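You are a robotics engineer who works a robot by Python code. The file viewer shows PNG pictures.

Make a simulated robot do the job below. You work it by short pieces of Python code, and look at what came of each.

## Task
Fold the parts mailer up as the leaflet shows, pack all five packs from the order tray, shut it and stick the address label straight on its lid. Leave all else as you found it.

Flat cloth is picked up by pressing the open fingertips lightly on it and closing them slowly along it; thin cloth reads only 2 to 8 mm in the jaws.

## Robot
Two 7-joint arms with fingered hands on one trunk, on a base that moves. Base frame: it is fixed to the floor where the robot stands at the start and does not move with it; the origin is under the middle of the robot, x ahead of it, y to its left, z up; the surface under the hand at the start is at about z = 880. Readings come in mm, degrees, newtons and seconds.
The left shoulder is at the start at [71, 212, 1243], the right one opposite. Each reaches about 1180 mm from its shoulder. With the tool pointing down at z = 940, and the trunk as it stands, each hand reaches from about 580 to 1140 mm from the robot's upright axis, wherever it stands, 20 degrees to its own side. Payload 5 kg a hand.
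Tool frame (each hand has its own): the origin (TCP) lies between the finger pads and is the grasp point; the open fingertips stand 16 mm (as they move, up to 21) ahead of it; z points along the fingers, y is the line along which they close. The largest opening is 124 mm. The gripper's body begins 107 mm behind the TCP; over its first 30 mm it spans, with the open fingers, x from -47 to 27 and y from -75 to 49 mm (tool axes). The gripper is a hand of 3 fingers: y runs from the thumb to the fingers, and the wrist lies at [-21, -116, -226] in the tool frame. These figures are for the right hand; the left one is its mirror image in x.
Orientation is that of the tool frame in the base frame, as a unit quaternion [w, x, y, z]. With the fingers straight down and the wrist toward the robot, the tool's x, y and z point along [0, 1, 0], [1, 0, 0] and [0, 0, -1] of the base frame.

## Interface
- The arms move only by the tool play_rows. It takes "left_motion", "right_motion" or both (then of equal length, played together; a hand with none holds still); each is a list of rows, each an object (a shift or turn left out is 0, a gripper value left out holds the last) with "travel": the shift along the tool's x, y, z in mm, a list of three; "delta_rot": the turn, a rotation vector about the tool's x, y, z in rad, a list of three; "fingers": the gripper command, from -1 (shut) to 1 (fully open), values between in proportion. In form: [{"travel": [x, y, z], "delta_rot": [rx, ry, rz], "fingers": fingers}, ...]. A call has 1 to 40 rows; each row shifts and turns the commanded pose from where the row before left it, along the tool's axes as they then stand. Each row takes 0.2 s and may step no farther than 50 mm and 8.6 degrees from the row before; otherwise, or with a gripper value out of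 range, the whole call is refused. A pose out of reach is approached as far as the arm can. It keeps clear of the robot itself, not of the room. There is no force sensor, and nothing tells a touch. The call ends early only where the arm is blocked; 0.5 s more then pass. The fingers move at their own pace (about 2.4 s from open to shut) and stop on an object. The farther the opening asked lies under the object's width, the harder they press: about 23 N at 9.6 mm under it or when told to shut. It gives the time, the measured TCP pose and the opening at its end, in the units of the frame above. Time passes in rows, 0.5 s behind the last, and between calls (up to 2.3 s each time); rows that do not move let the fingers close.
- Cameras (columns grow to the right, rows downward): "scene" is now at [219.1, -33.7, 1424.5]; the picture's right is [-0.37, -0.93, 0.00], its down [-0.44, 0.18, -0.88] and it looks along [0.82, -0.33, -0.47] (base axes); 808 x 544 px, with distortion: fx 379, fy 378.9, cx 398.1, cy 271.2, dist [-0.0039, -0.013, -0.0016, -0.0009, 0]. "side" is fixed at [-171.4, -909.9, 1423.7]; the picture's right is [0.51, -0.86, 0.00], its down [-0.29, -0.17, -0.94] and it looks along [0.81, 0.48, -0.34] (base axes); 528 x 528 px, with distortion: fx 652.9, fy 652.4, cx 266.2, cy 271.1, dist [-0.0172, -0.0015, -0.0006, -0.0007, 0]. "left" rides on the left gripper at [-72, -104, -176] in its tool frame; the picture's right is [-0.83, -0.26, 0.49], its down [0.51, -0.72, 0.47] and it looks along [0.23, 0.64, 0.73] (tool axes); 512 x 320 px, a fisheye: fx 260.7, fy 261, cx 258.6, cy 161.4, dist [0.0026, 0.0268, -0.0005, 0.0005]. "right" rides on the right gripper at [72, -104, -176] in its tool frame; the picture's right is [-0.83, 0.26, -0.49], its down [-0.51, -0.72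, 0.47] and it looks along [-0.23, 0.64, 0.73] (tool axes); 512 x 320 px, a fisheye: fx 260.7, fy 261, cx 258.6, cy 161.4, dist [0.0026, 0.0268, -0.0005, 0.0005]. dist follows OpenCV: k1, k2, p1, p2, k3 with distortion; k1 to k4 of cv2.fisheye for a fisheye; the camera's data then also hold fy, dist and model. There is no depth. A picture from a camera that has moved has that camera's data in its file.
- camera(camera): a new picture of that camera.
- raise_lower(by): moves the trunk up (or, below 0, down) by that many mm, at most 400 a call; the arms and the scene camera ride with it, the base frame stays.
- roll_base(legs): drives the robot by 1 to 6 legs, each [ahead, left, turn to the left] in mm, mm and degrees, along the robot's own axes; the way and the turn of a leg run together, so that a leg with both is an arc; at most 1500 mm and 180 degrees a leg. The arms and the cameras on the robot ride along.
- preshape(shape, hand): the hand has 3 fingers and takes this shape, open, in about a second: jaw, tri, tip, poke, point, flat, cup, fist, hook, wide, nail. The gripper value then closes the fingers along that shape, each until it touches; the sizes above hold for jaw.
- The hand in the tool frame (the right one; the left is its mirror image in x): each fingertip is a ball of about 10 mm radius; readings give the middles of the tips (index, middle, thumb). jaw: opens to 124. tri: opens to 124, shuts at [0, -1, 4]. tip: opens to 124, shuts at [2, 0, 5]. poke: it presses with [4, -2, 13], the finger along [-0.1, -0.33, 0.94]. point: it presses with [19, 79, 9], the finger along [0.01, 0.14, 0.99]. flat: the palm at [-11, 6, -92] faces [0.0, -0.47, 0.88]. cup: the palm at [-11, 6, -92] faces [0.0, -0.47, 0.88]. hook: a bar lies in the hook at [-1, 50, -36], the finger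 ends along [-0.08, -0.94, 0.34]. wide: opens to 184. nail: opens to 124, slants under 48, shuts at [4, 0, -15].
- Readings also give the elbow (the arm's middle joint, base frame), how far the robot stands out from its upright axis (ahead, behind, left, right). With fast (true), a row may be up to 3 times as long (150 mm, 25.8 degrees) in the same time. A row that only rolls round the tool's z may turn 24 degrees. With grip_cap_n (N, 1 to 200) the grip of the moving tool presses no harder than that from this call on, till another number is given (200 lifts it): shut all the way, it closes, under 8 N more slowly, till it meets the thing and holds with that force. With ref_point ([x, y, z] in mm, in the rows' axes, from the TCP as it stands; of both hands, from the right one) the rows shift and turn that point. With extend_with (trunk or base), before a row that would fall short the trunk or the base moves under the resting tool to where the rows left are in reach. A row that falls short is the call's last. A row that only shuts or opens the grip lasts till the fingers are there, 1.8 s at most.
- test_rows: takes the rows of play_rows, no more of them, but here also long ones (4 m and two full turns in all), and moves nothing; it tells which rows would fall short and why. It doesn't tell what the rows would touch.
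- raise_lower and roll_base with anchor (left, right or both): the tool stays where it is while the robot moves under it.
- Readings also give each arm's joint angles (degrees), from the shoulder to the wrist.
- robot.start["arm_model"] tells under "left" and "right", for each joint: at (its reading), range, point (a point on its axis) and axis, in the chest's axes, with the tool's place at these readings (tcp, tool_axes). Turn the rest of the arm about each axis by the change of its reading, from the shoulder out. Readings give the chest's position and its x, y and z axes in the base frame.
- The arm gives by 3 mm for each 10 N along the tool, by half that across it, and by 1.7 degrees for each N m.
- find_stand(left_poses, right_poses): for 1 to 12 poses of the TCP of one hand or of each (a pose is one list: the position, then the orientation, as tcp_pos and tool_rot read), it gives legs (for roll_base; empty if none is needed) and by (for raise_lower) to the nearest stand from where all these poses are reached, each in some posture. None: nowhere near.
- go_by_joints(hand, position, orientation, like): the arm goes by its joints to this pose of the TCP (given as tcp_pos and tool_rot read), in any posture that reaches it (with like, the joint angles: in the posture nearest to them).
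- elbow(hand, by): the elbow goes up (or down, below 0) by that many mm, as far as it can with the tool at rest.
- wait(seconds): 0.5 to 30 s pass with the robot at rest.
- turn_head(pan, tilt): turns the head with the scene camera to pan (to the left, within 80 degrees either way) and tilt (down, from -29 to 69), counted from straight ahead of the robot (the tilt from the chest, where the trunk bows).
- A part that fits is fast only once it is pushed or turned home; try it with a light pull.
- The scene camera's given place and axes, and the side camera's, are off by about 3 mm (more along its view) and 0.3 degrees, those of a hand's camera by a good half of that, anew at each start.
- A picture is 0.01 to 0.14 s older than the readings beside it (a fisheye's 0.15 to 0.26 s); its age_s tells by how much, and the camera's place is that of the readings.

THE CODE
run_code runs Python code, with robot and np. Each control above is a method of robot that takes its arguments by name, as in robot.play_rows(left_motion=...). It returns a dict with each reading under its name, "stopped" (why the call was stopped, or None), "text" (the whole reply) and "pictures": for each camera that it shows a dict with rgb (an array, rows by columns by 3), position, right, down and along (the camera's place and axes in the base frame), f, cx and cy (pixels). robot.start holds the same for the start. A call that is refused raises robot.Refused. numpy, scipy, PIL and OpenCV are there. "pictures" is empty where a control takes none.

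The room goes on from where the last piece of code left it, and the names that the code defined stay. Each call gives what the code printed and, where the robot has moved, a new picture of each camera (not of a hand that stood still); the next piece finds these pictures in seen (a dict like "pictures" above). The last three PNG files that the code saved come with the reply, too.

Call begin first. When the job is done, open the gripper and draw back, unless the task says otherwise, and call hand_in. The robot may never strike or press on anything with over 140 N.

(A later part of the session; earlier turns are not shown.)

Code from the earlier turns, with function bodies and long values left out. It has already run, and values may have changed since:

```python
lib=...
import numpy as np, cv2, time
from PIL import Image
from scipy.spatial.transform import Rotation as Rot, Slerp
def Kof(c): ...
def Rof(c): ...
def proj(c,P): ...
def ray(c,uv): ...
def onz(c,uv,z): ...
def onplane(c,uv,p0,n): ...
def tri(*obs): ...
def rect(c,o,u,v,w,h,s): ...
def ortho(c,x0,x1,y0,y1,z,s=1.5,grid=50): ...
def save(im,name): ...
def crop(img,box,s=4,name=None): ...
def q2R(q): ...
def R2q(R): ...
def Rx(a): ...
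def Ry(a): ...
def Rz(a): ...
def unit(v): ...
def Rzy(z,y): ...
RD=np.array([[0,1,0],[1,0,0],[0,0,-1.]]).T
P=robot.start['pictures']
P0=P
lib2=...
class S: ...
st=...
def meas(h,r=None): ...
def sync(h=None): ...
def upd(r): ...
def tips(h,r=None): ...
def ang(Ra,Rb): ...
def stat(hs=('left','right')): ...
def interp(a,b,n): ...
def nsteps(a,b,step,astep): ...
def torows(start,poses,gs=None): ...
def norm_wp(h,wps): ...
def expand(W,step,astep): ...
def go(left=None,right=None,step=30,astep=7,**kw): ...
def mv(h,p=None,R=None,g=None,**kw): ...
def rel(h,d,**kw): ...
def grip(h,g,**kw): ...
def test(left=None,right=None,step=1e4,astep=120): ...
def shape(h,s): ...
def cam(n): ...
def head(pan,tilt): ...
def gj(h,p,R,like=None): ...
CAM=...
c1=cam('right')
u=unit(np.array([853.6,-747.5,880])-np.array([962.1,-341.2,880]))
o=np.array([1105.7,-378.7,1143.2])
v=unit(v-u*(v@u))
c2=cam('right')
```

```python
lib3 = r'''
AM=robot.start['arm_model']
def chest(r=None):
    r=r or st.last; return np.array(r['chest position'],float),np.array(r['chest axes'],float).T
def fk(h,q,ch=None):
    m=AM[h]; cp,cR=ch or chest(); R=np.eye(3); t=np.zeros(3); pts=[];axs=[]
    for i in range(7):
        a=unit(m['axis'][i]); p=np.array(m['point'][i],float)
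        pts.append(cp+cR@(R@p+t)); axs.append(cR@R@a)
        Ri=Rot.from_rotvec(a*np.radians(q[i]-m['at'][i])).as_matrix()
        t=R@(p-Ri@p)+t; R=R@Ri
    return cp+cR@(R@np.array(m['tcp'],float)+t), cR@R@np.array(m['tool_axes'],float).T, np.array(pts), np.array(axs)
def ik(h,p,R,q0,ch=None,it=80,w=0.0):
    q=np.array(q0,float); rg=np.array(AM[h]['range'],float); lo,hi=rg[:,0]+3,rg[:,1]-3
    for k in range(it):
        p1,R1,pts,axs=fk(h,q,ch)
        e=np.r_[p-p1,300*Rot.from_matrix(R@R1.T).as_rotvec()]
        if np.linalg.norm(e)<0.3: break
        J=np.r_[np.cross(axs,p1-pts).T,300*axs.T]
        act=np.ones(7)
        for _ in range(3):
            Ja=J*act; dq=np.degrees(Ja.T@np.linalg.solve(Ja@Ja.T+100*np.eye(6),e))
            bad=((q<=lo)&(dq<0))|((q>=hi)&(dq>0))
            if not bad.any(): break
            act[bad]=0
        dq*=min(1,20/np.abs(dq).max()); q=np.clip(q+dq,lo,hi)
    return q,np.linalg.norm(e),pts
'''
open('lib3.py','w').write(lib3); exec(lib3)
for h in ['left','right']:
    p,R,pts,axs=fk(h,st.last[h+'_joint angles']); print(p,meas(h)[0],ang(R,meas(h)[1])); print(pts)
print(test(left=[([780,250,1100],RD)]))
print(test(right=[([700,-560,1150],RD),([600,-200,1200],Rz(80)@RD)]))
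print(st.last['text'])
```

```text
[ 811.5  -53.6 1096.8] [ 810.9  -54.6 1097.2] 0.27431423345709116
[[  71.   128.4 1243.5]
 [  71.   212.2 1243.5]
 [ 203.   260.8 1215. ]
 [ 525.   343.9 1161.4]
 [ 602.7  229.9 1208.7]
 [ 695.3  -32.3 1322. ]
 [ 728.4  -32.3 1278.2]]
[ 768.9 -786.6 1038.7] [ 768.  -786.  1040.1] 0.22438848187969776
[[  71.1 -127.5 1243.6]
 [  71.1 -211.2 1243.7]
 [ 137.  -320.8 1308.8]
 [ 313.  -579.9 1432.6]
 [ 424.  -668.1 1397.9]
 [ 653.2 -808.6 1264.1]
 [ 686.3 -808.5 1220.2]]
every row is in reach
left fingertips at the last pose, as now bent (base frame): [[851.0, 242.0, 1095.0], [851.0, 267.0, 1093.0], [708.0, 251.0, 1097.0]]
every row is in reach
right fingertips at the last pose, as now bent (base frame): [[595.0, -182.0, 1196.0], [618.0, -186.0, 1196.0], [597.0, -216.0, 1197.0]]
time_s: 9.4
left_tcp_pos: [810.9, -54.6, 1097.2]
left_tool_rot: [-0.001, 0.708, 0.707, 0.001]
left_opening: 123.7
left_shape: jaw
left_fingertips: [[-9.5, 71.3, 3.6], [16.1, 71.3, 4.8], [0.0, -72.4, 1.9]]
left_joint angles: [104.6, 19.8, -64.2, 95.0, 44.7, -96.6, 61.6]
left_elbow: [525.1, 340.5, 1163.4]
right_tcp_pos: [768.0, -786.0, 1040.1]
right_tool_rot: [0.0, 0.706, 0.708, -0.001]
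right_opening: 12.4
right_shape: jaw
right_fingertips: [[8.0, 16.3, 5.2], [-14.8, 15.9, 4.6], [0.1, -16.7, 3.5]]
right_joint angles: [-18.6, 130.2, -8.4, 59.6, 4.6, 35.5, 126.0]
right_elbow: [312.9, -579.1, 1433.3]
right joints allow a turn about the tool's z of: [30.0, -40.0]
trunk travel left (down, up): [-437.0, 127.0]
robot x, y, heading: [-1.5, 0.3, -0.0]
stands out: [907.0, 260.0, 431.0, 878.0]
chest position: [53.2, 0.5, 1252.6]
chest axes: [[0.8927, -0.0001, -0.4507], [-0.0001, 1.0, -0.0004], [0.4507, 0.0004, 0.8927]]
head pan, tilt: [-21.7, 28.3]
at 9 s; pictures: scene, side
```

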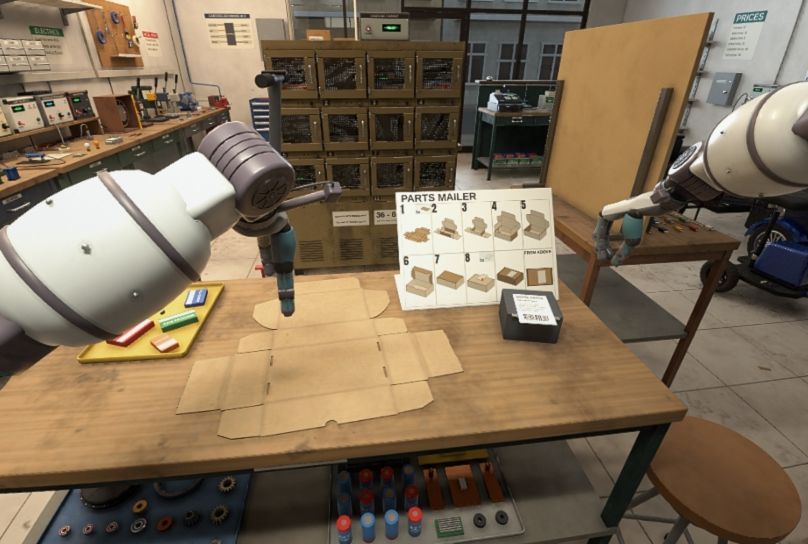

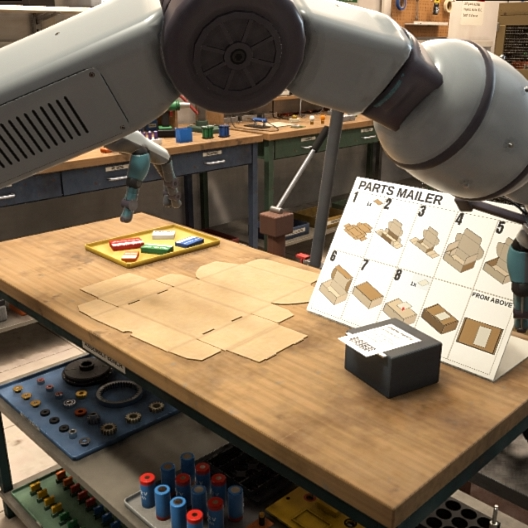

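```python
mv('left',[780,300,1100],RD)
go(right=[([700,-600,1150],RD),([620,-160,1230],Rz(75)@RD)],step=40)
shape('right','nail'); stat()
head(-15,22)
ims=[]
for g in [1,0,-0.3,-0.6,-1]:
    grip('right',g); r=st.last; print(g,r['right_opening'],r['right_fingertips'])
    c=cam('scene'); p,R=meas('right')
    im=rect(c,p+R@np.array([0,110,-140]),-R[:,1],R[:,2],220,180,2.5).copy()
    for t in r['right_fingertips']:
        cv2.circle(im,(int((110-t[1])*2.5),int((t[2]+140)*2.5)),2,(255,0,0),-1)
    ims.append(im)
save(np.vstack([np.hstack(ims[:3]),np.hstack(ims[3:]+[ims[0]*0])]),'a.png')
```

```text
L tcp [ 778.9  300.2 1097.8] err [-1.1  0.2 -2.2] 0.2deg open 123.7 tips [[850.2, 290.6, 1094.2], [850.2, 316.2, 1093.0], [706.5, 300.3, 1095.9]] j [96, 56, -53, 107, 59, -85, 42] elb [350, 590, 1163]
R tcp [ 621.1 -156.6 1232.5] err [1.1 3.4 2.5] 0.2deg open 118.4 tips [[638.4, -89.0, 1230.3], [632.7, -164.5, 1286.2], [603.2, -223.6, 1229.9]] j [0, 137, 33, 110, -23, 47, 130] elb [258, -527, 1554]
1 121.7 [[1.8, 69.9, 4.2], [-12.5, -4.1, -55.4], [0.0, -72.7, 2.2]]
0 66.1 [[1.7, 40.6, -3.0], [-12.5, -4.4, -57.3], [0.3, -46.1, 1.6]]
-0.3 41.9 [[4.0, 29.8, -15.9], [-13.7, -4.4, -58.0], [3.0, -33.6, -15.7]]
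-0.6 25.3 [[5.2, 21.9, -15.2], [-13.5, -4.4, -56.5], [2.5, -23.2, -16.8]]
-1 0.0 [[6.8, 6.9, -14.3], [-13.5, -4.4, -56.5], [3.0, -10.0, -16.8]]
at 27 s; pictures: scene, right, left, side, a.png
```

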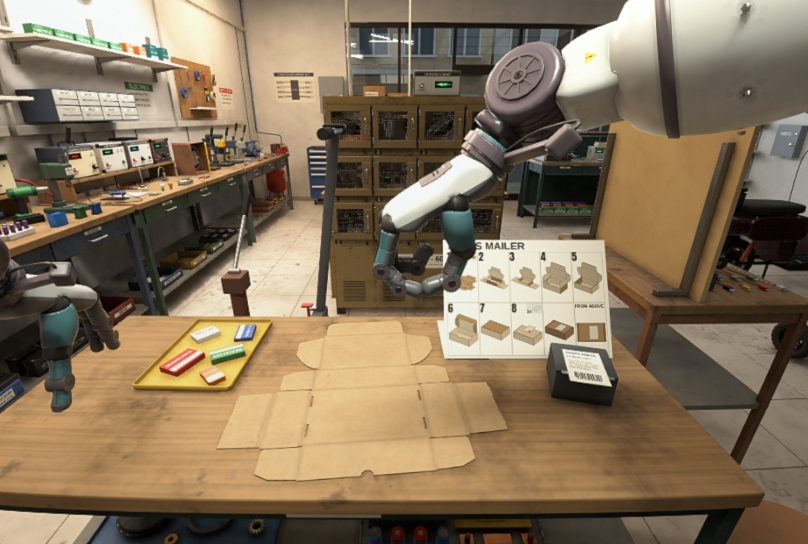

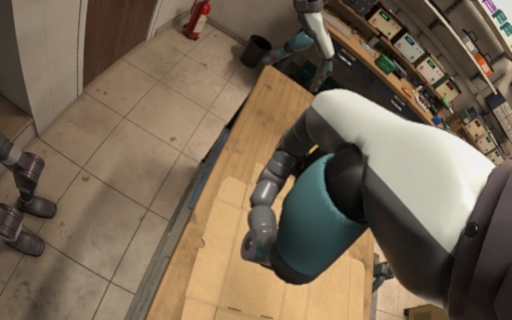

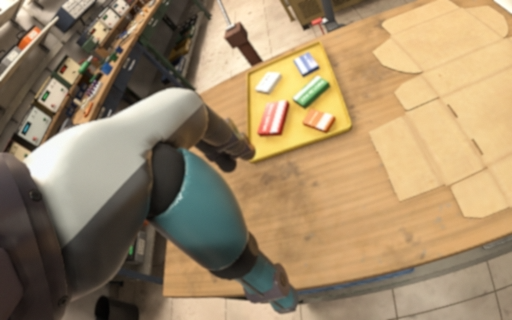

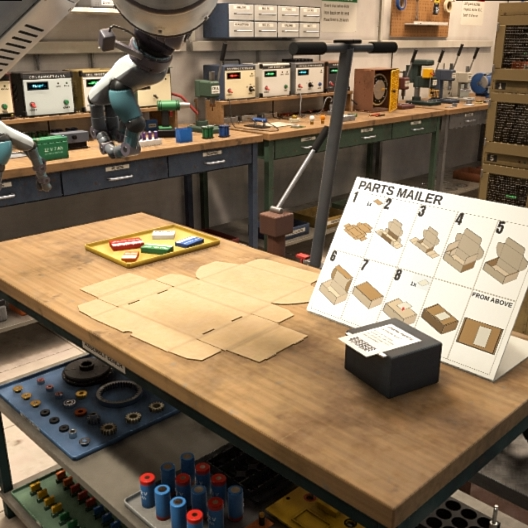

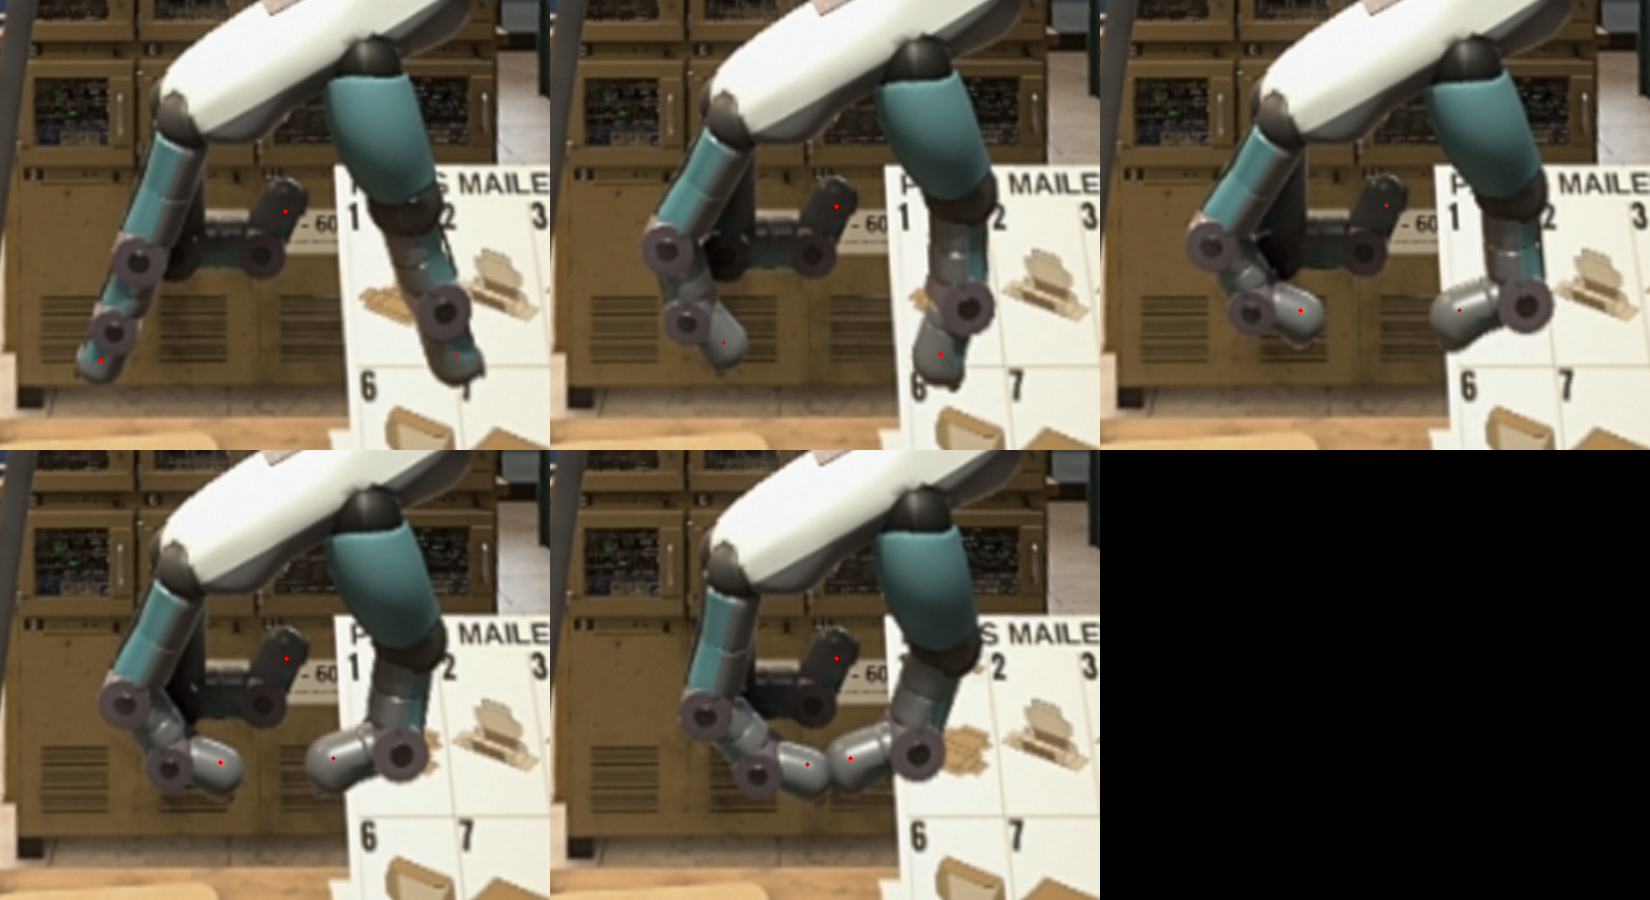

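```python
def handpic(h,s=2.2):
    r=st.last; c=cam('scene'); p,R=meas(h)
    im=rect(c,p+R@np.array([0,150,-170]),-R[:,1],R[:,2],250,200,s).copy()
    for t in r[h+'_fingertips']:
        cv2.circle(im,(int((150-t[1])*s),int((t[2]+170)*s)),2,(255,0,0),-1)
    for y in range(-100,151,50):
        for z in range(-150,1,50): cv2.drawMarker(im,(int((150-y)*s),int((z+170)*s)),(0,255,0),cv2.MARKER_CROSS,6,1)
    return im
mv('right',[620,-160,1300],Rz(75)@RD)
ims=[];HS={}
for s,gs in [('jaw',[1,0,-0.6,-1]),('tip',[-1]),('point',[1]),('poke',[1]),('flat',[1,0]),('hook',[1]),('wide',[1]),('fist',[1])]:
    shape('right',s)
    for g in gs:
        if g!=1: grip('right',g)
        r=st.last; print(s,g,r['right_opening'],r['right_fingertips']); im=handpic('right'); cv2.putText(im,f'{s} {g}',(10,25),0,0.8,(255,255,0),2); ims.append(im); HS[(s,g)]=im
save(np.vstack([np.hstack(ims[:3]),np.hstack(ims[3:6])]),'a.png')
save(np.vstack([np.hstack(ims[6:9]),np.hstack(ims[9:12])]),'b.png')
```

```text
jaw 1 114.2 [[8.1, 63.4, 6.2], [-15.6, 60.6, 4.9], [-0.3, -70.6, 3.0]]
jaw 0 61.3 [[8.1, 40.1, 4.6], [-15.8, 41.1, 4.4], [0.6, -41.5, 2.7]]
jaw -0.6 24.6 [[8.0, 19.5, 5.2], [-15.5, 20.5, 4.4], [1.3, -21.5, 3.8]]
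jaw -1 0.0 [[8.8, 5.6, 4.9], [-16.4, 3.3, 4.2], [0.4, -7.4, 2.9]]
tip -1 0.0 [[3.8, 3.7, 5.7], [-13.6, -5.2, -56.6], [-0.4, -11.0, 3.4]]
point 1 0.0 [[18.6, 78.3, -0.1], [-14.3, -10.3, -63.4], [24.1, 39.6, -32.8]]
poke 1 0.0 [[4.5, -4.1, 1.3], [-13.0, -3.6, -50.1], [23.2, 6.8, -44.2]]
flat 1 0.0 [[13.8, 110.9, -21.5], [-15.2, 127.1, -20.3], [55.2, 68.1, -59.5]]
flat 0 0.0 [[14.5, 115.7, -26.4], [-14.5, 131.2, -24.1], [49.8, 69.3, -57.8]]
hook 1 40.0 [[11.7, 44.3, -17.6], [-14.1, 50.7, -8.9], [60.2, 61.2, -52.1]]
wide 1 153.1 [[8.4, 99.9, -18.1], [-15.0, 94.6, -15.1], [6.9, -95.9, -11.1]]
fist 1 0.0 [[9.3, -5.5, -67.5], [-13.8, -8.4, -67.2], [26.1, 24.4, -24.3]]
at 53 s; pictures: scene, right, side, a.png, b.png
```

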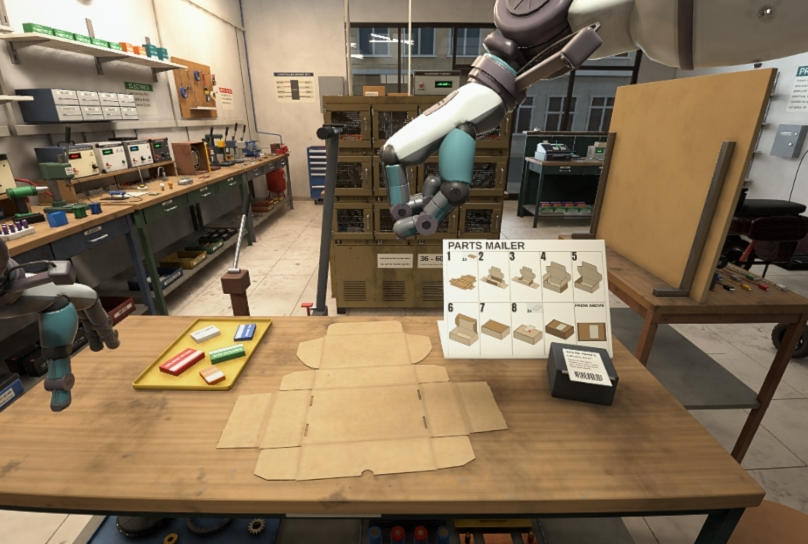

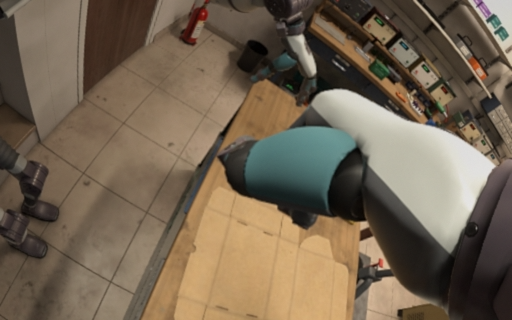

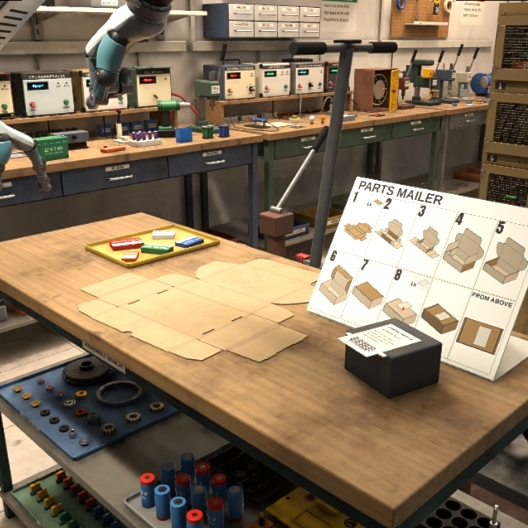

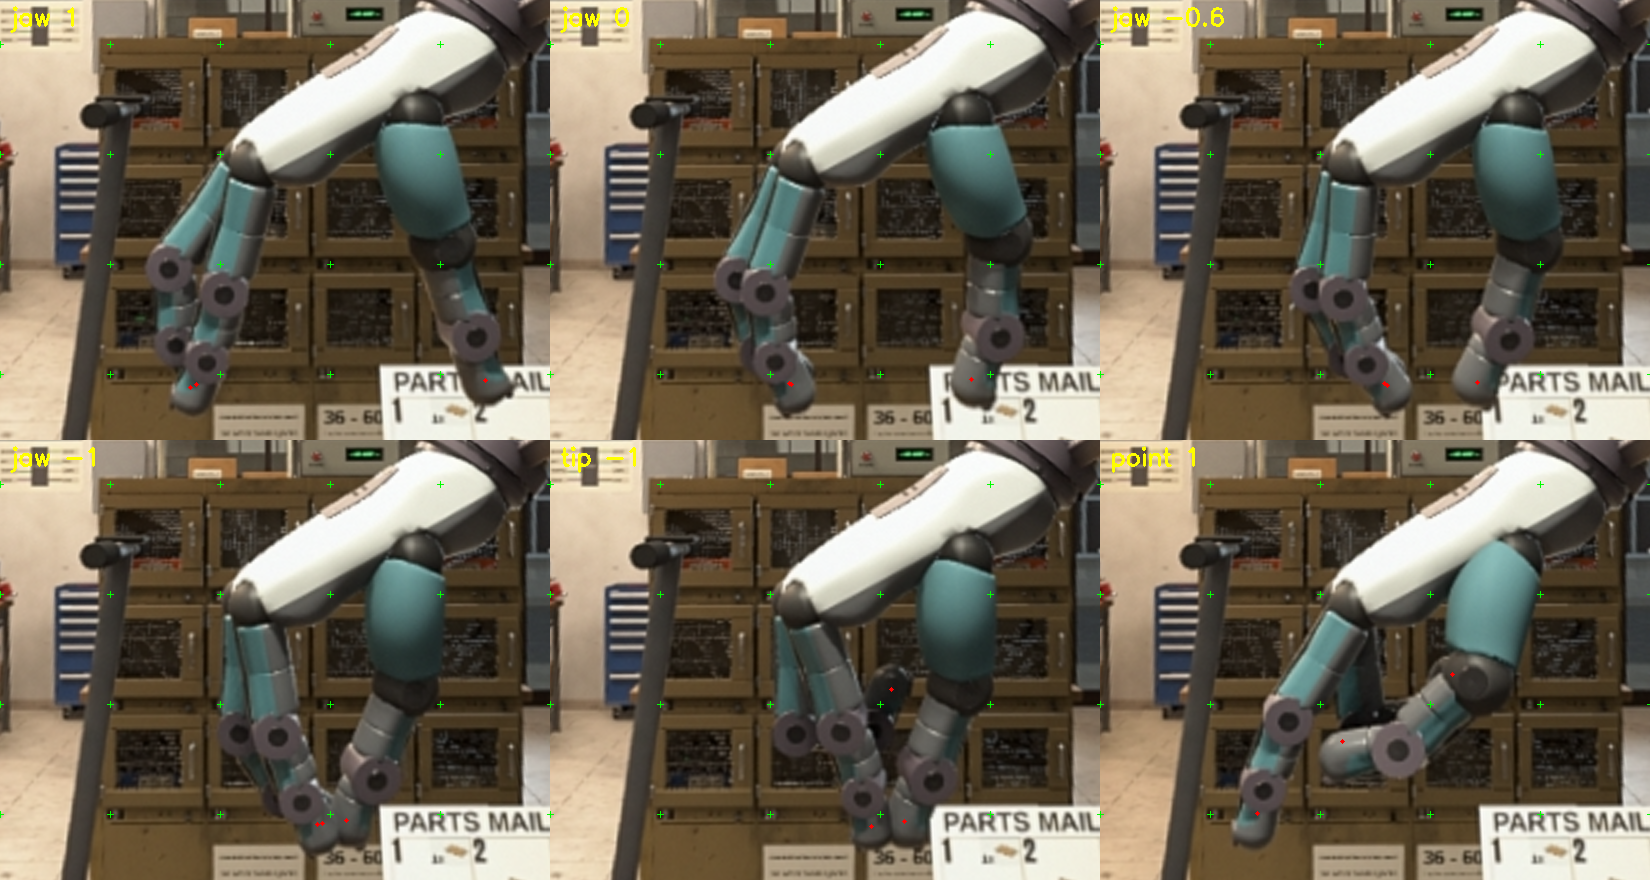

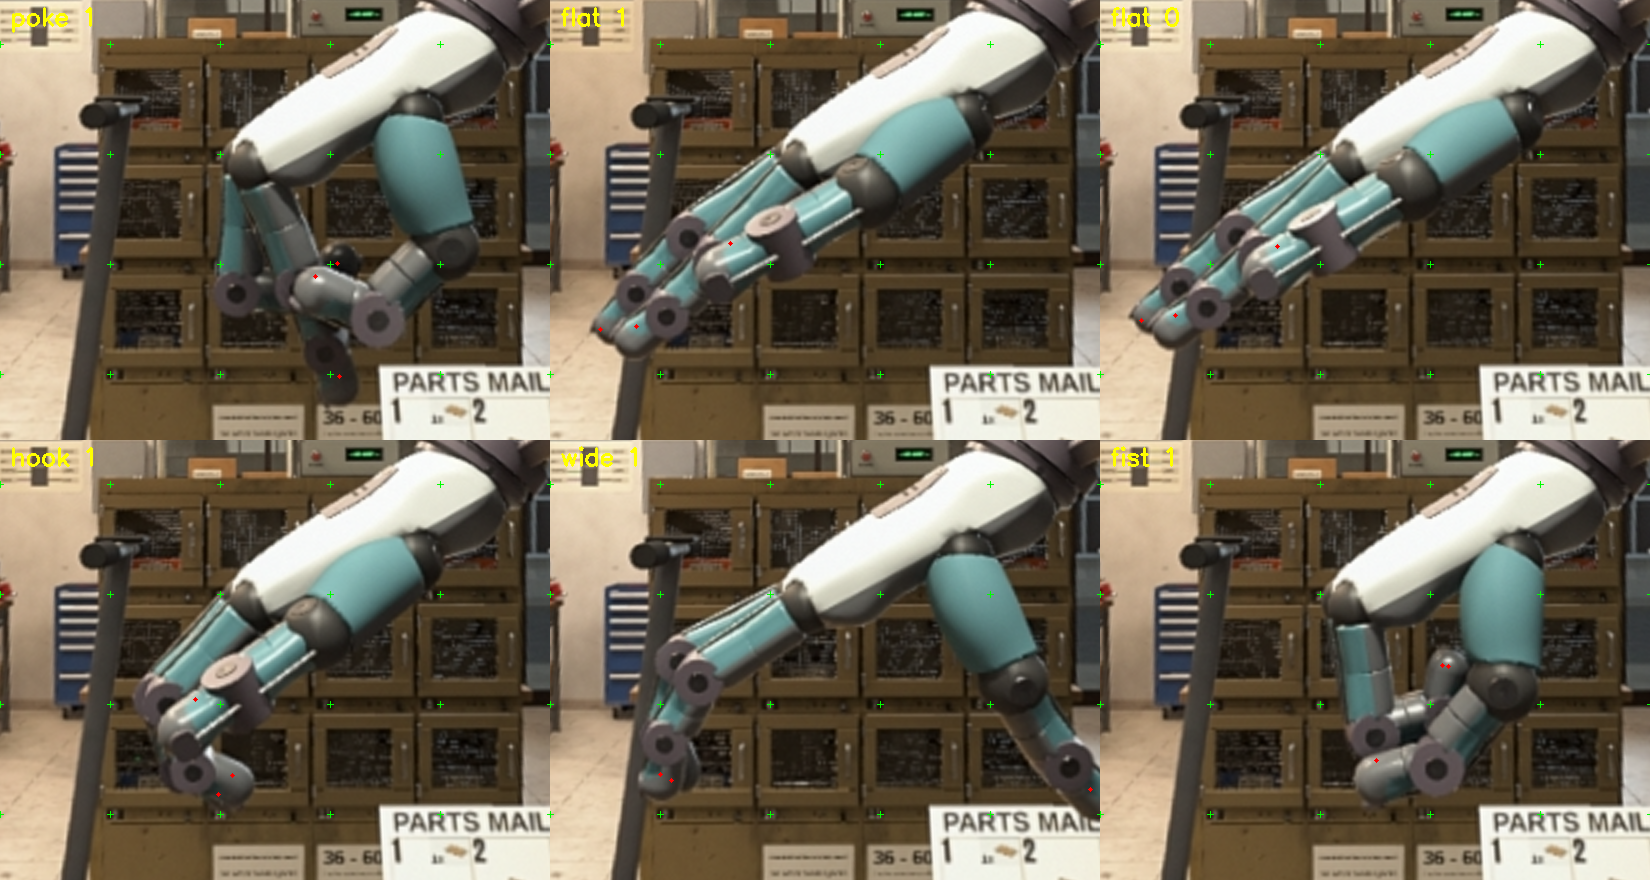

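```python
shape('right','nail'); grip('right',-0.3)
go(right=[([720,-330,1100],Rz(30)@RD),([760,-410,940],Rz(-10)@RD)],step=35)
stat('right'); c1=cam('right'); cs=cam('scene')
save(crop(c1['rgb'],(0,0,512,320),3),'a.png')
mv('right',[800,-250,960],Rz(-10)@RD)
stat('right'); c2=cam('right')
save(crop(c2['rgb'],(0,0,512,320),3),'b.png')
save(np.hstack([ortho(c1,640,960,-420,-180,882,3),ortho(c2,640,960,-300,-60,882,3)]),'c.png')
```

```text
R tcp [ 736.7 -363.3 1040.7] err [-23.3  46.7 100.7] 25.1deg open 42.8 tips [[765.5, -350.7, 1056.3], [736.5, -378.0, 1098.0], [705.6, -369.4, 1058.2]] j [-5, 146, 0, 109, -36, 7, 173] elb [308, -478, 1562]
R tcp [ 734.4 -355.7 1039.7] err [ -65.6 -105.7   79.7] 25.2deg open 42.8 tips [[763.2, -343.3, 1055.4], [734.2, -371.0, 1096.8], [703.3, -362.0, 1057.2]] j [-4, 147, 0, 109, -35, 6, 173] elb [308, -473, 1566]
at 60 s; pictures: scene, right, side, a.png, b.png, c.png
```

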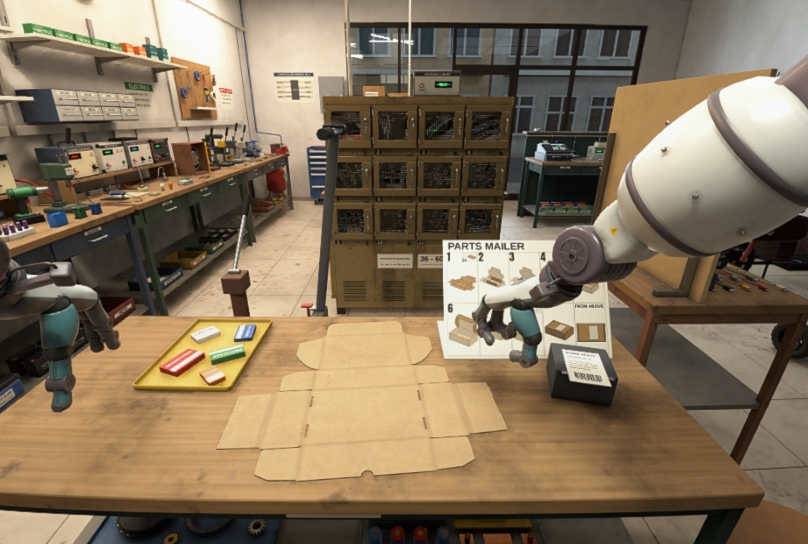

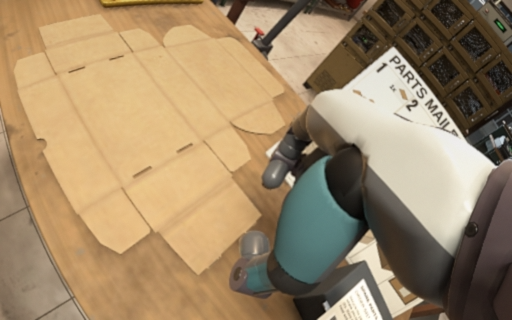

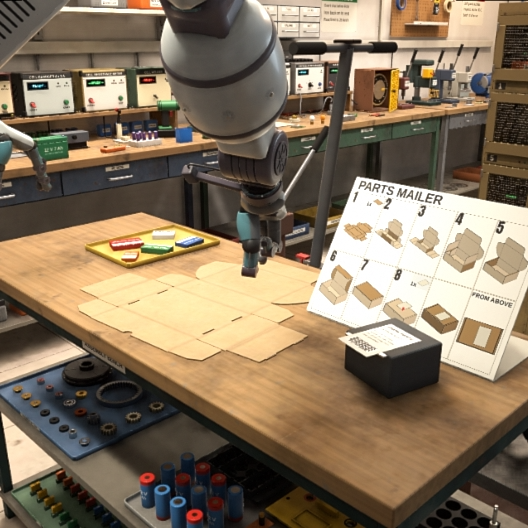

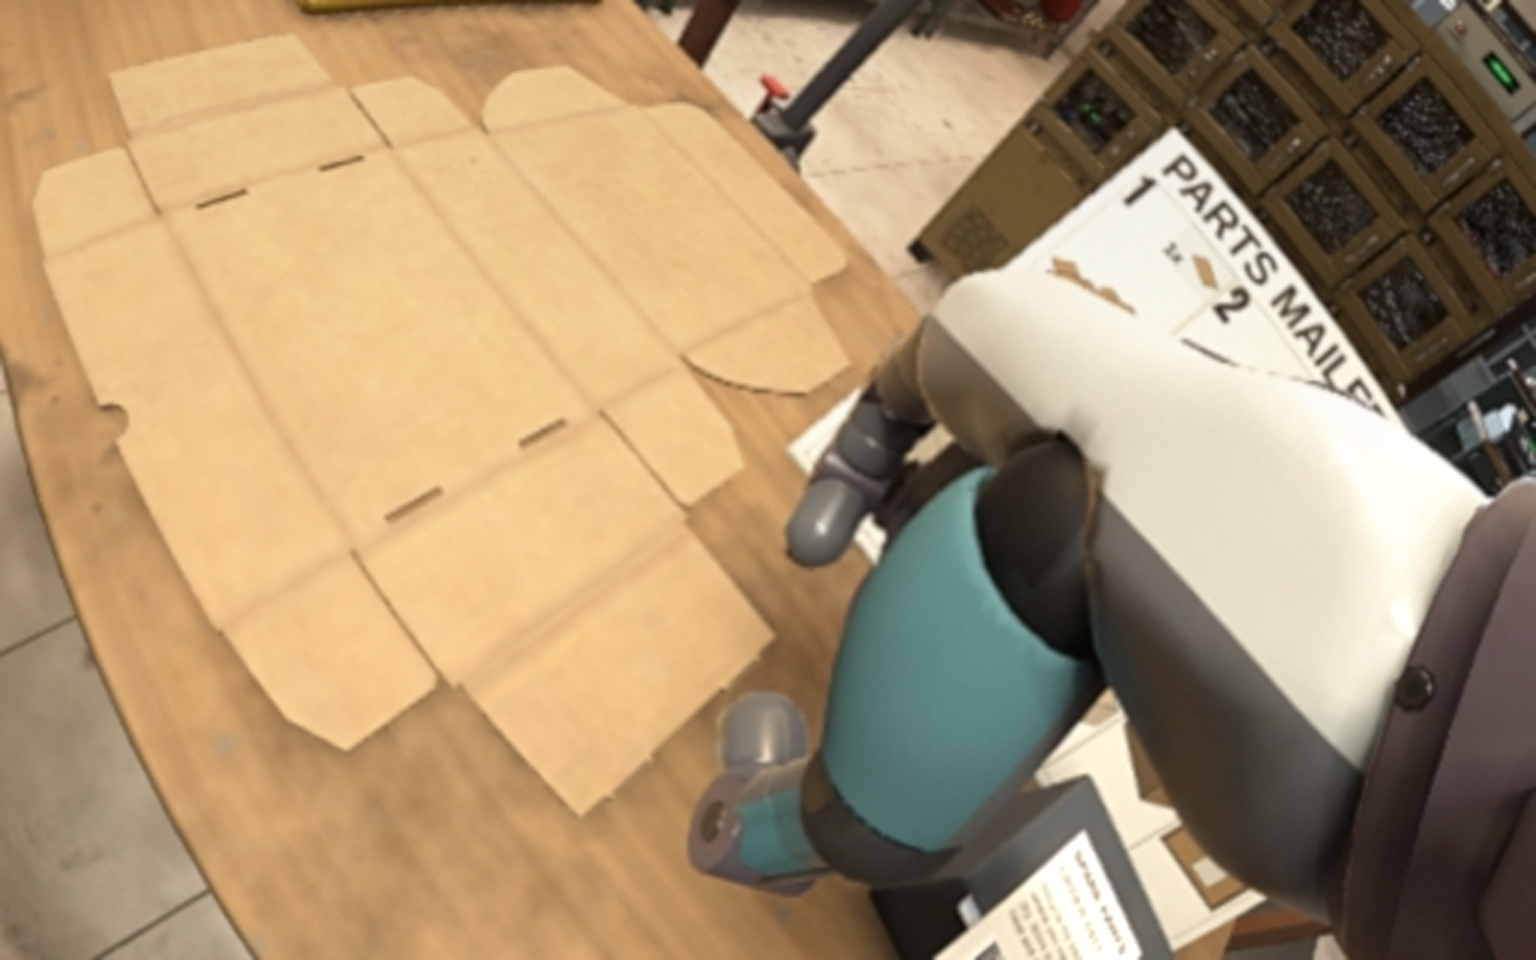

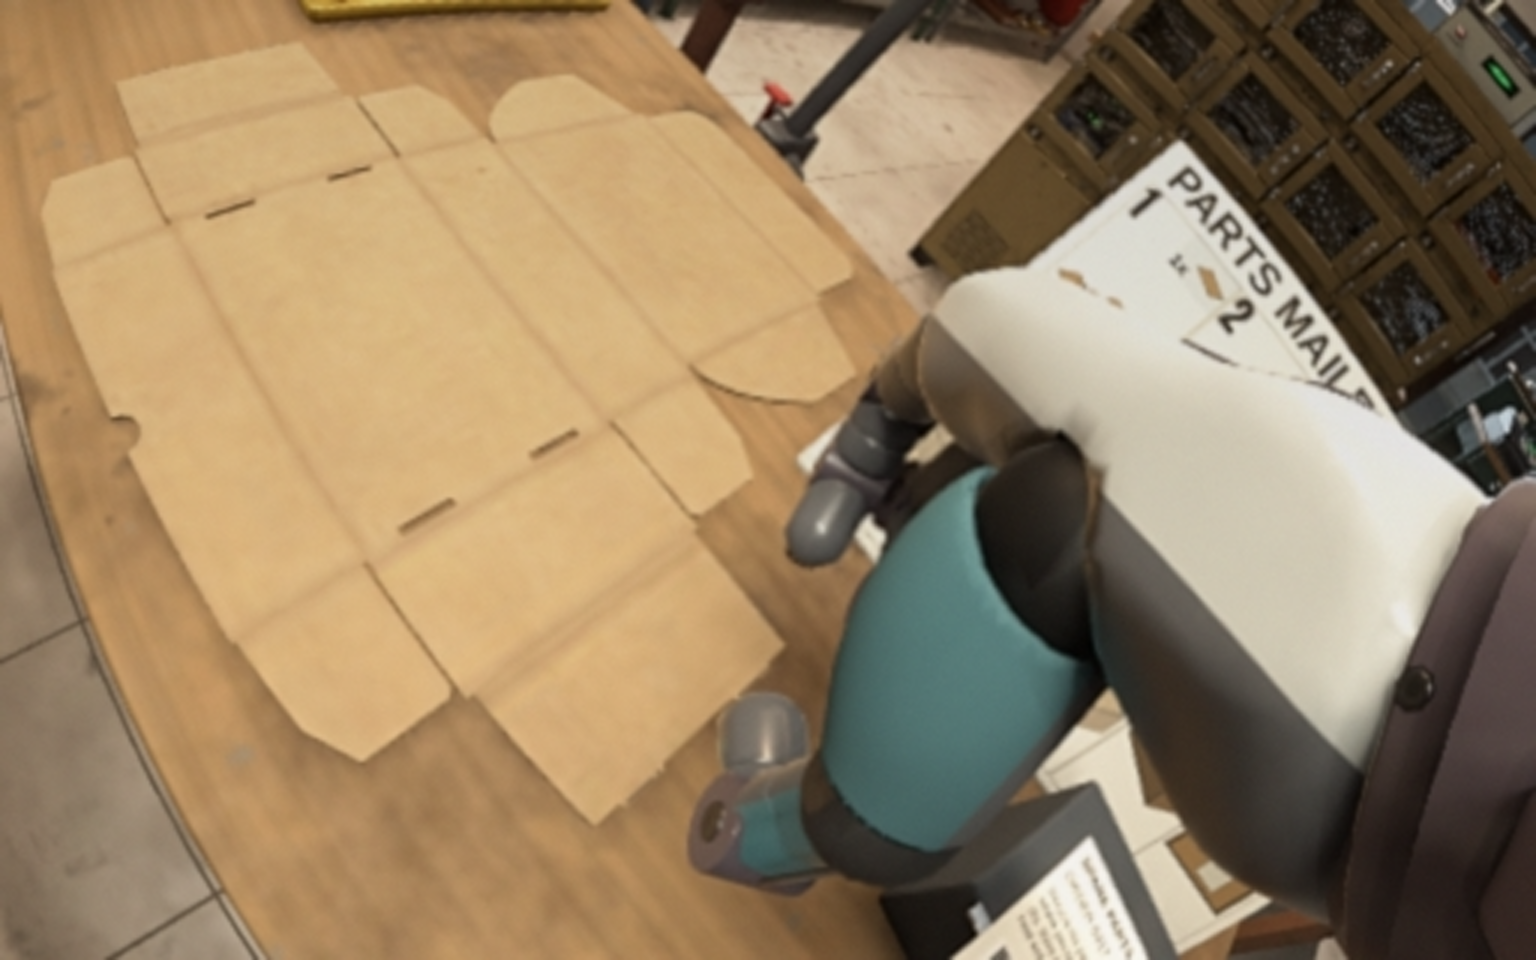

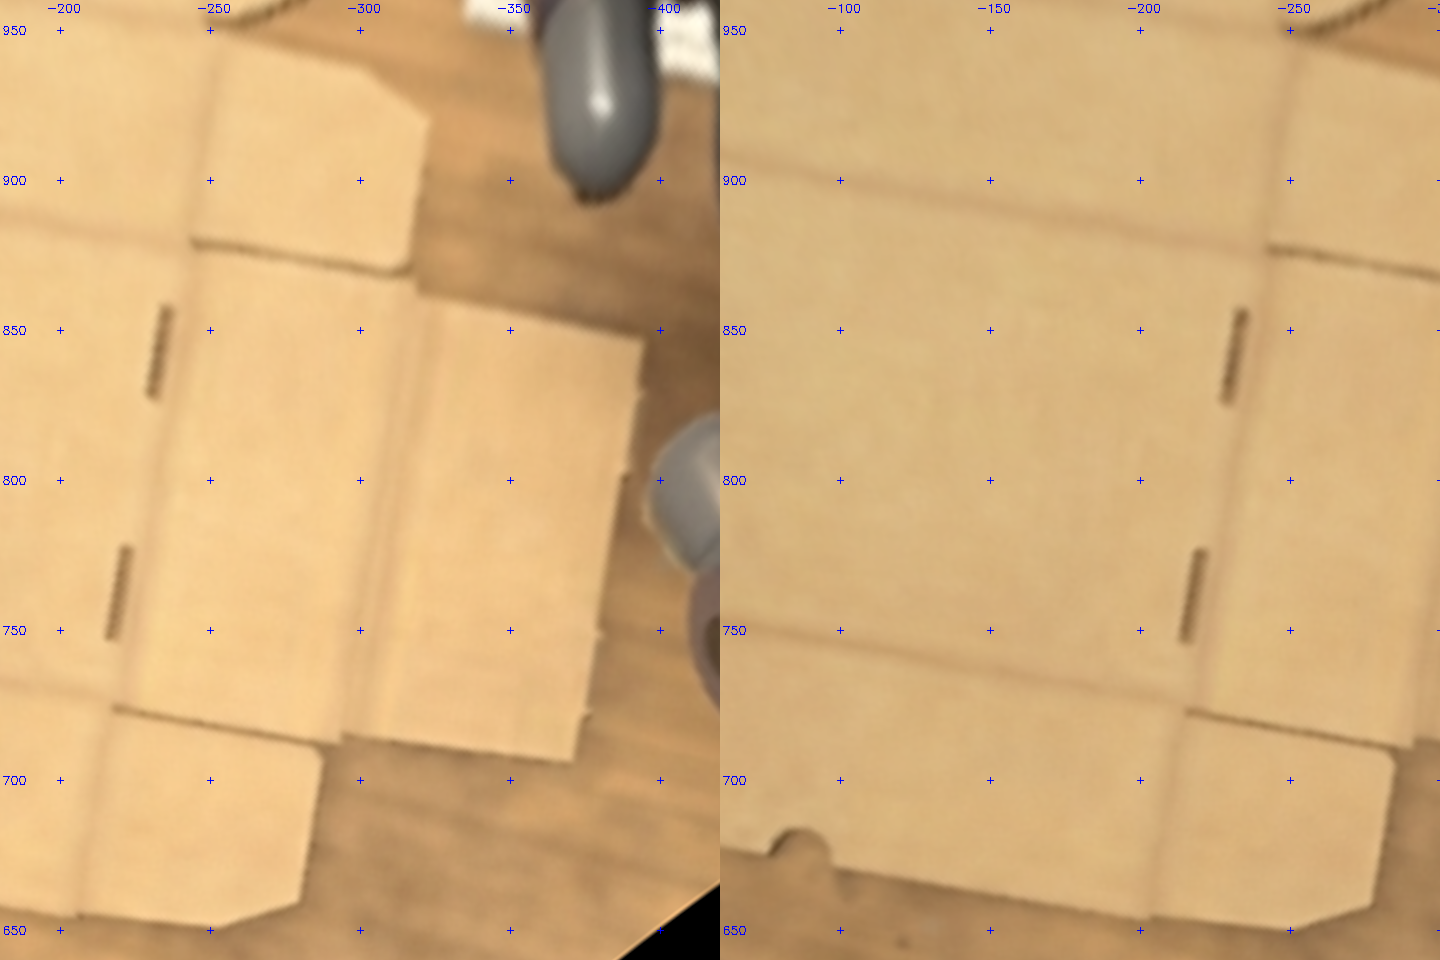

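```python
print(st.last['text'][:500]); sync()
print(test(right=[([800,-250,960],Rz(-10)@RD)]))
rng=np.random.default_rng(0)
def sols(h,p,R,n=40,ch=None):
    rg=np.array(AM[h]['range']); out=[]
    for i in range(n):
        q0=rg[:,0]+(rg[:,1]-rg[:,0])*(0.15+0.7*rng.random(7))
        q,e,pts=ik(h,np.array(p,float),R,q0,ch)
        if e<1: out.append((min((q-rg[:,0]).min(),(rg[:,1]-q).min()),q,pts[3]))
    out.sort(key=lambda t:-t[0]); return out
for yaw in [-40,-10,35,80,125]:
    print('yaw',yaw)
    for m,q,el in sols('right',[800,-250,900],Rz(yaw)@RD)[:14:2]: print('  ',round(m),np.round(q).astype(int),np.round(el).astype(int))
```

```text
time_s: 59.5
left_tcp_pos: [779.3, 300.0, 1097.9]
left_tool_rot: [-0.001, 0.708, 0.707, 0.001]
left_opening: 123.7
left_shape: jaw
left_fingertips: [[-9.5, 71.3, 3.6], [16.1, 71.3, 4.8], [0.0, -72.4, 1.9]]
left_joint angles: [96.4, 56.0, -53.2, 106.6, 58.6, -84.7, 41.9]
left_elbow: [348.9, 594.8, 1163.3]
right_tcp_pos: [734.4, -355.7, 1039.7]
right_tool_rot: [-0.008, 0.608, 0.794, 0.01]
right_opening: 42.8
right_shape: nail
right_fingertips: [[4.9, 31.1, -15.4], [-13.3, -3.8, -57.5], [2.5, -31.6
right hand would fall short: row 1 (row 1: joint 2, 7 at its end (1 is at the shoulder); short by 146.0 mm and 25.0 degrees; another posture of the arm reaches the last pose; with extend_with the robot looks for a place from which the rows are in reach)
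right fingertips at the last pose, as now bent (base frame): [[830.0, -249.0, 976.0], [793.0, -260.0, 1018.0], [768.0, -239.0, 978.0]]
yaw -40
   34 [ 123   44 -113  102   53  -78  107] [ 437 -519 1272]
   22 [ 98  46 -79 102  40 -93  93] [ 411 -530 1134]
   21 [  94   45  -73  102 -143   94  -89] [ 407 -526 1112]
   15 [  58   -5    3  102  -29 -100   26] [ 348 -167  855]
   13 [  58   -5    3  102  151  100 -154] [ 348 -167  855]
   11 [ 59 -12   9 102 -35 -96  19] [ 348 -115  864]
   8 [  65   26  -28  102    6 -107   60] [ 367 -403  920]
yaw -10
   40 [ 95  52 -76 104  43 -72  65] [ 372 -567 1136]
   40 [108  53 -93 104  47 -67  72] [ 383 -571 1194]
   38 [ 86  50 -63 104  40 -77  60] [ 363 -556 1086]
   33 [ 77  46 -51 104  36 -82  54] [ 355 -537 1037]
   22 [ 61  28 -22 104  20 -93  33] [ 337 -426  909]
   20 [ 58  21 -14 104  13 -95  25] [ 335 -373  878]
   19 [ 57  15  -8 104   8 -96  18] [ 335 -326  861]
yaw 35
   48 [ 75  48 -44  96  65 -67  -1] [ 340 -549 1038]
   48 [102  56 -83  96  77 -48   6] [ 357 -588 1171]
   48 [ 80  51 -52  96  68 -62   1] [ 343 -564 1068]
   41 [ 68  42 -32  96  59 -74  -5] [ 337 -515  987]
   37 [ 65  38 -25  96  56 -78  -8] [ 337 -491  961]
   27 [ 61  27 -11  96  46 -88 -16] [ 341 -417  906]
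   16 [-43 131  45  96  96 -24   9] [ 395 -552 1338]
yaw 80
   40 [ 88  46 -57  79 -81  75 124] [ 391 -532 1089]
   31 [ 79  40 -40  79  88 -84 -56] [ 388 -501 1033]
   30 [ 78  39 -38  79 -93  85 124] [ 389 -497 1027]
   23 [ 128   45 -124   79  -37   49  106] [ 425 -530 1295]
   12 [-52 135  56  79 143 -49 -74] [ 425 -530 1295]
   12 [-54 134  60  79 139 -50 -72] [ 422 -535 1282]
   9 [-47 138  46  79 153 -46 -80] [ 434 -513 1327]
yaw 125
   23 [ 107   38  -87   61  121  -92 -103] [ 467 -473 1179]
   16 [ 98  36 -68  61 -72  99  80] [ 461 -464 1126]
   11 [129 -12 136  61  67  96  18] [ 539 -134 1320]
   11 [ 93  34 -56  61 -80 104  81] [ 458 -450 1093]
   9 [  91   33  -53   61   97 -106  -98] [ 457 -444 1083]
   9 [ 91  33 -52  61 -83 106  82] [ 457 -444 1082]
   7 [  89   31  -47   61   93 -108  -98] [ 456 -436 1069]
at 60 s; pictures: scene, side
```

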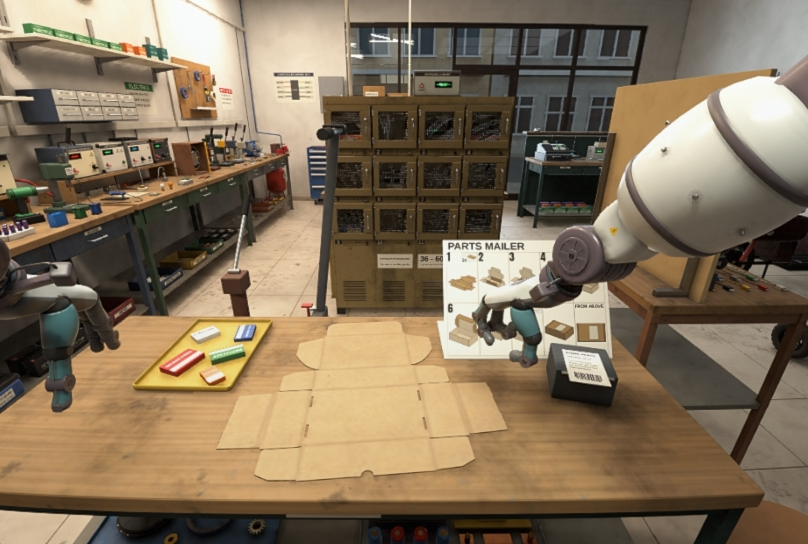

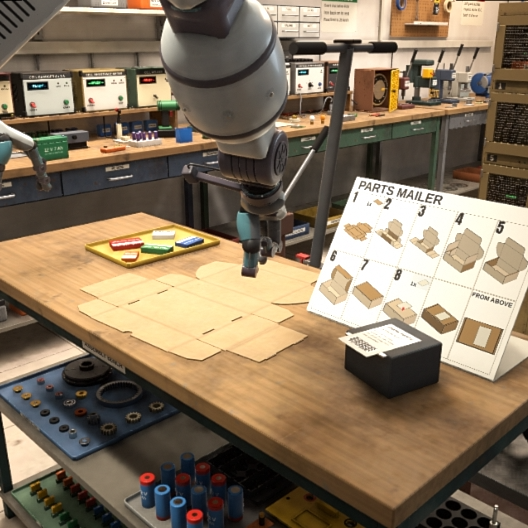

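```python
lib4 = r'''
class Short(Exception): pass
def go(left=None,right=None,step=30,astep=7,check=True,**kw):
    W={h:w for h,w in (('left',left),('right',right)) if w is not None}
    poses,gs=expand(W,step,astep); hs=list(W); N=len(poses[hs[0]])
    if check:
        idx=sorted(set(np.linspace(0,N-1,min(N,40)).round().astype(int)))
        t=robot.test_rows(**{h+'_motion':torows(st.cmd[h],[poses[h][i] for i in idx]) for h in hs})['text']
        if not t.startswith('every row is in reach'): raise Short('of %d rows: '%len(idx)+t)
    for i in range(0,N,40):
        a={h+'_motion':torows(st.cmd[h],poses[h][i:i+40],gs[h][i:i+40]) for h in hs}
        r=upd(robot.play_rows(**a,**kw))
        for h in hs:
            st.cmd[h]=poses[h][min(i+40,N)-1]
            for g in gs[h][i:i+40]:
                if g is not None: st.g[h]=g
        extra=[l for l in r['text'].split('\n') if not l.startswith(('time_s','left_','right_','trunk travel','robot x','stands out','chest ','head pan','left joints allow','right joints allow'))]
        if extra: print('NOTE:',extra)
        bad=any(np.linalg.norm(meas(h)[0]-st.cmd[h][0])>25 or ang(meas(h)[1],st.cmd[h][1])>8 for h in hs)
        if r.get('stopped') or bad:
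            stat(hs)
            for h in hs: sync(h)
            raise Short('stopped or fell short')
    return True
def grip(h,g,**kw): return go(**{h:[(None,None,g)]},check=False,**kw)
'''
open('lib4.py','w').write(lib4); exec(lib4)
mv('right',[640,-400,1180],Rz(30)@RD); stat('right')
r=gj('right',[680,-400,1150],Rz(30)@RD,like=[105,60,-70,105,70,-70,10]); stat('right'); print(r['text'][-400:])
```

```text
R tcp [ 642.1 -398.1 1181. ] err [2.1 1.9 1. ] 0.3deg open 42.8 tips [[666.6, -378.3, 1196.3], [645.4, -411.3, 1238.6], [613.5, -411.6, 1198.7]] j [20, 136, -4, 113, -30, 30, 151] elb [150, -546, 1576]
R tcp [ 680.9 -400.4 1149.8] err [ 0.9 -0.4 -0.2] 0.2deg open 43.2 tips [[705.9, -381.6, 1164.3], [684.1, -413.9, 1207.3], [652.2, -414.0, 1167.3]] j [102, 76, -56, 108, 91, -72, 2] elb [218, -665, 1226]
, -31.6, -17.6]]
right_joint angles: [102.0, 75.6, -56.5, 108.3, 91.3, -72.2, 2.1]
right_elbow: [218.4, -665.2, 1226.4]
trunk travel left (down, up): [-437.0, 127.0]
robot x, y, heading: [-1.5, 0.3, -0.0]
stands out: [875.0, 260.0, 687.0, 753.0]
chest position: [53.1, -0.1, 1254.2]
chest axes: [[0.8932, -0.0001, -0.4497], [0.0, 1.0, -0.0001], [0.4497, 0.0001, 0.8932]]
head pan, tilt: [-14.9, 22.0]
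at 67 s; pictures: scene, right, side
```

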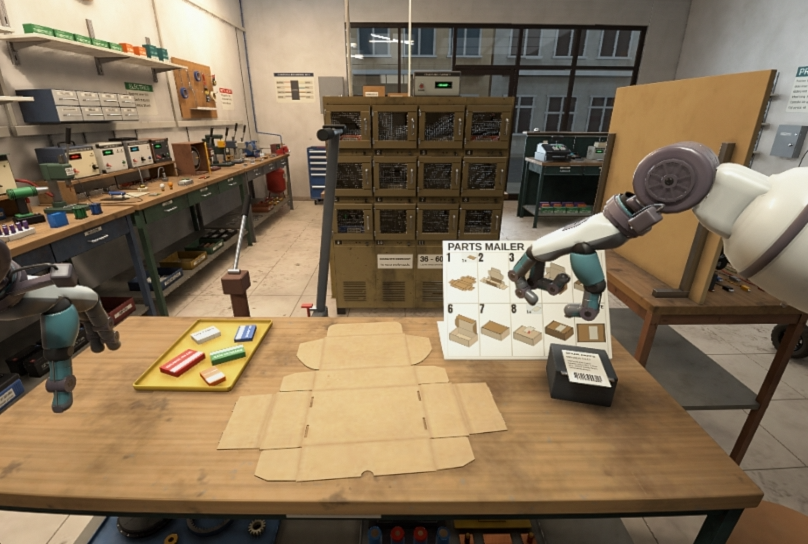

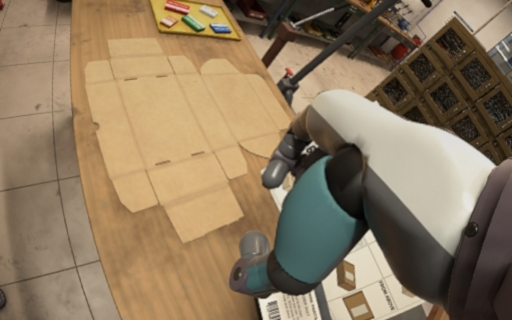

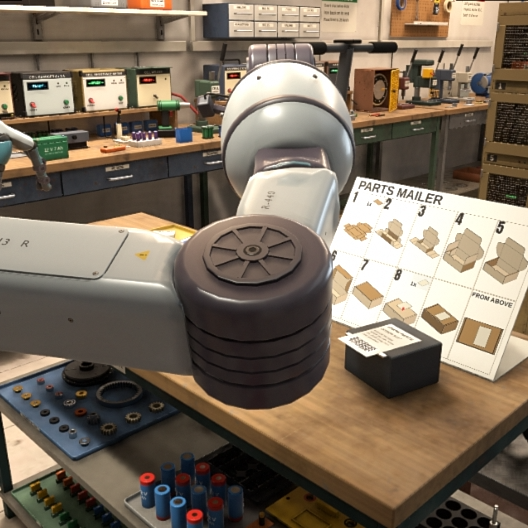

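```python
head(-8,42)
V={}
go(right=[([740,-400,1000],Rz(10)@RD),([760,-400,930],Rz(-10)@RD)],left=[([760,260,1020],Rz(-10)@RD),([830,200,940],Rz(-10)@RD)],step=30); stat()
V['r1']=cam('right'); V['l1']=cam('left'); V['s']=cam('scene')
go(right=[([800,-270,940],Rz(-10)@RD)],left=[([840,80,940],Rz(-10)@RD)],step=30); stat()
V['r2']=cam('right'); V['l2']=cam('left')
save(np.vstack([np.hstack([crop(V['l1']['rgb'],(200,0,512,320),2.5),crop(V['r1']['rgb'],(0,0,312,320),2.5)]),np.hstack([crop(V['l2']['rgb'],(200,0,512,320),2.5),crop(V['r2']['rgb'],(0,0,312,320),2.5)])]),'a.png')
```

```text
L tcp [830.4 201.7 940.6] err [0.4 1.7 0.6] 0.5deg open 123.8 tips [[899.0, 180.2, 937.3], [903.4, 205.4, 935.9], [759.1, 214.0, 938.4]] j [88, 45, -59, 99, 50, -72, 37] elb [394, 528, 1088]
R tcp [ 761.8 -399.7  931.1] err [1.8 0.3 1.1] 0.4deg open 43.2 tips [[793.0, -401.2, 945.7], [755.5, -412.0, 988.6], [731.0, -391.8, 948.5]] j [91, 67, -68, 106, 51, -66, 53] elb [270, -642, 1161]
L tcp [841.9  80.9 942.9] err [1.9 0.9 2.9] 0.5deg open 123.8 tips [[910.5, 59.4, 939.6], [914.9, 84.6, 938.2], [770.6, 93.2, 940.7]] j [91, 34, -62, 96, 44, -76, 44] elb [453, 453, 1079]
R tcp [ 799.8 -270.1  939.2] err [-0.2 -0.1 -0.8] 0.4deg open 43.2 tips [[831.0, -271.6, 953.8], [793.5, -282.4, 996.7], [769.0, -262.2, 956.6]] j [94, 54, -70, 105, 45, -76, 61] elb [364, -576, 1134]
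at 74 s; pictures: scene, right, left, side, a.png
```

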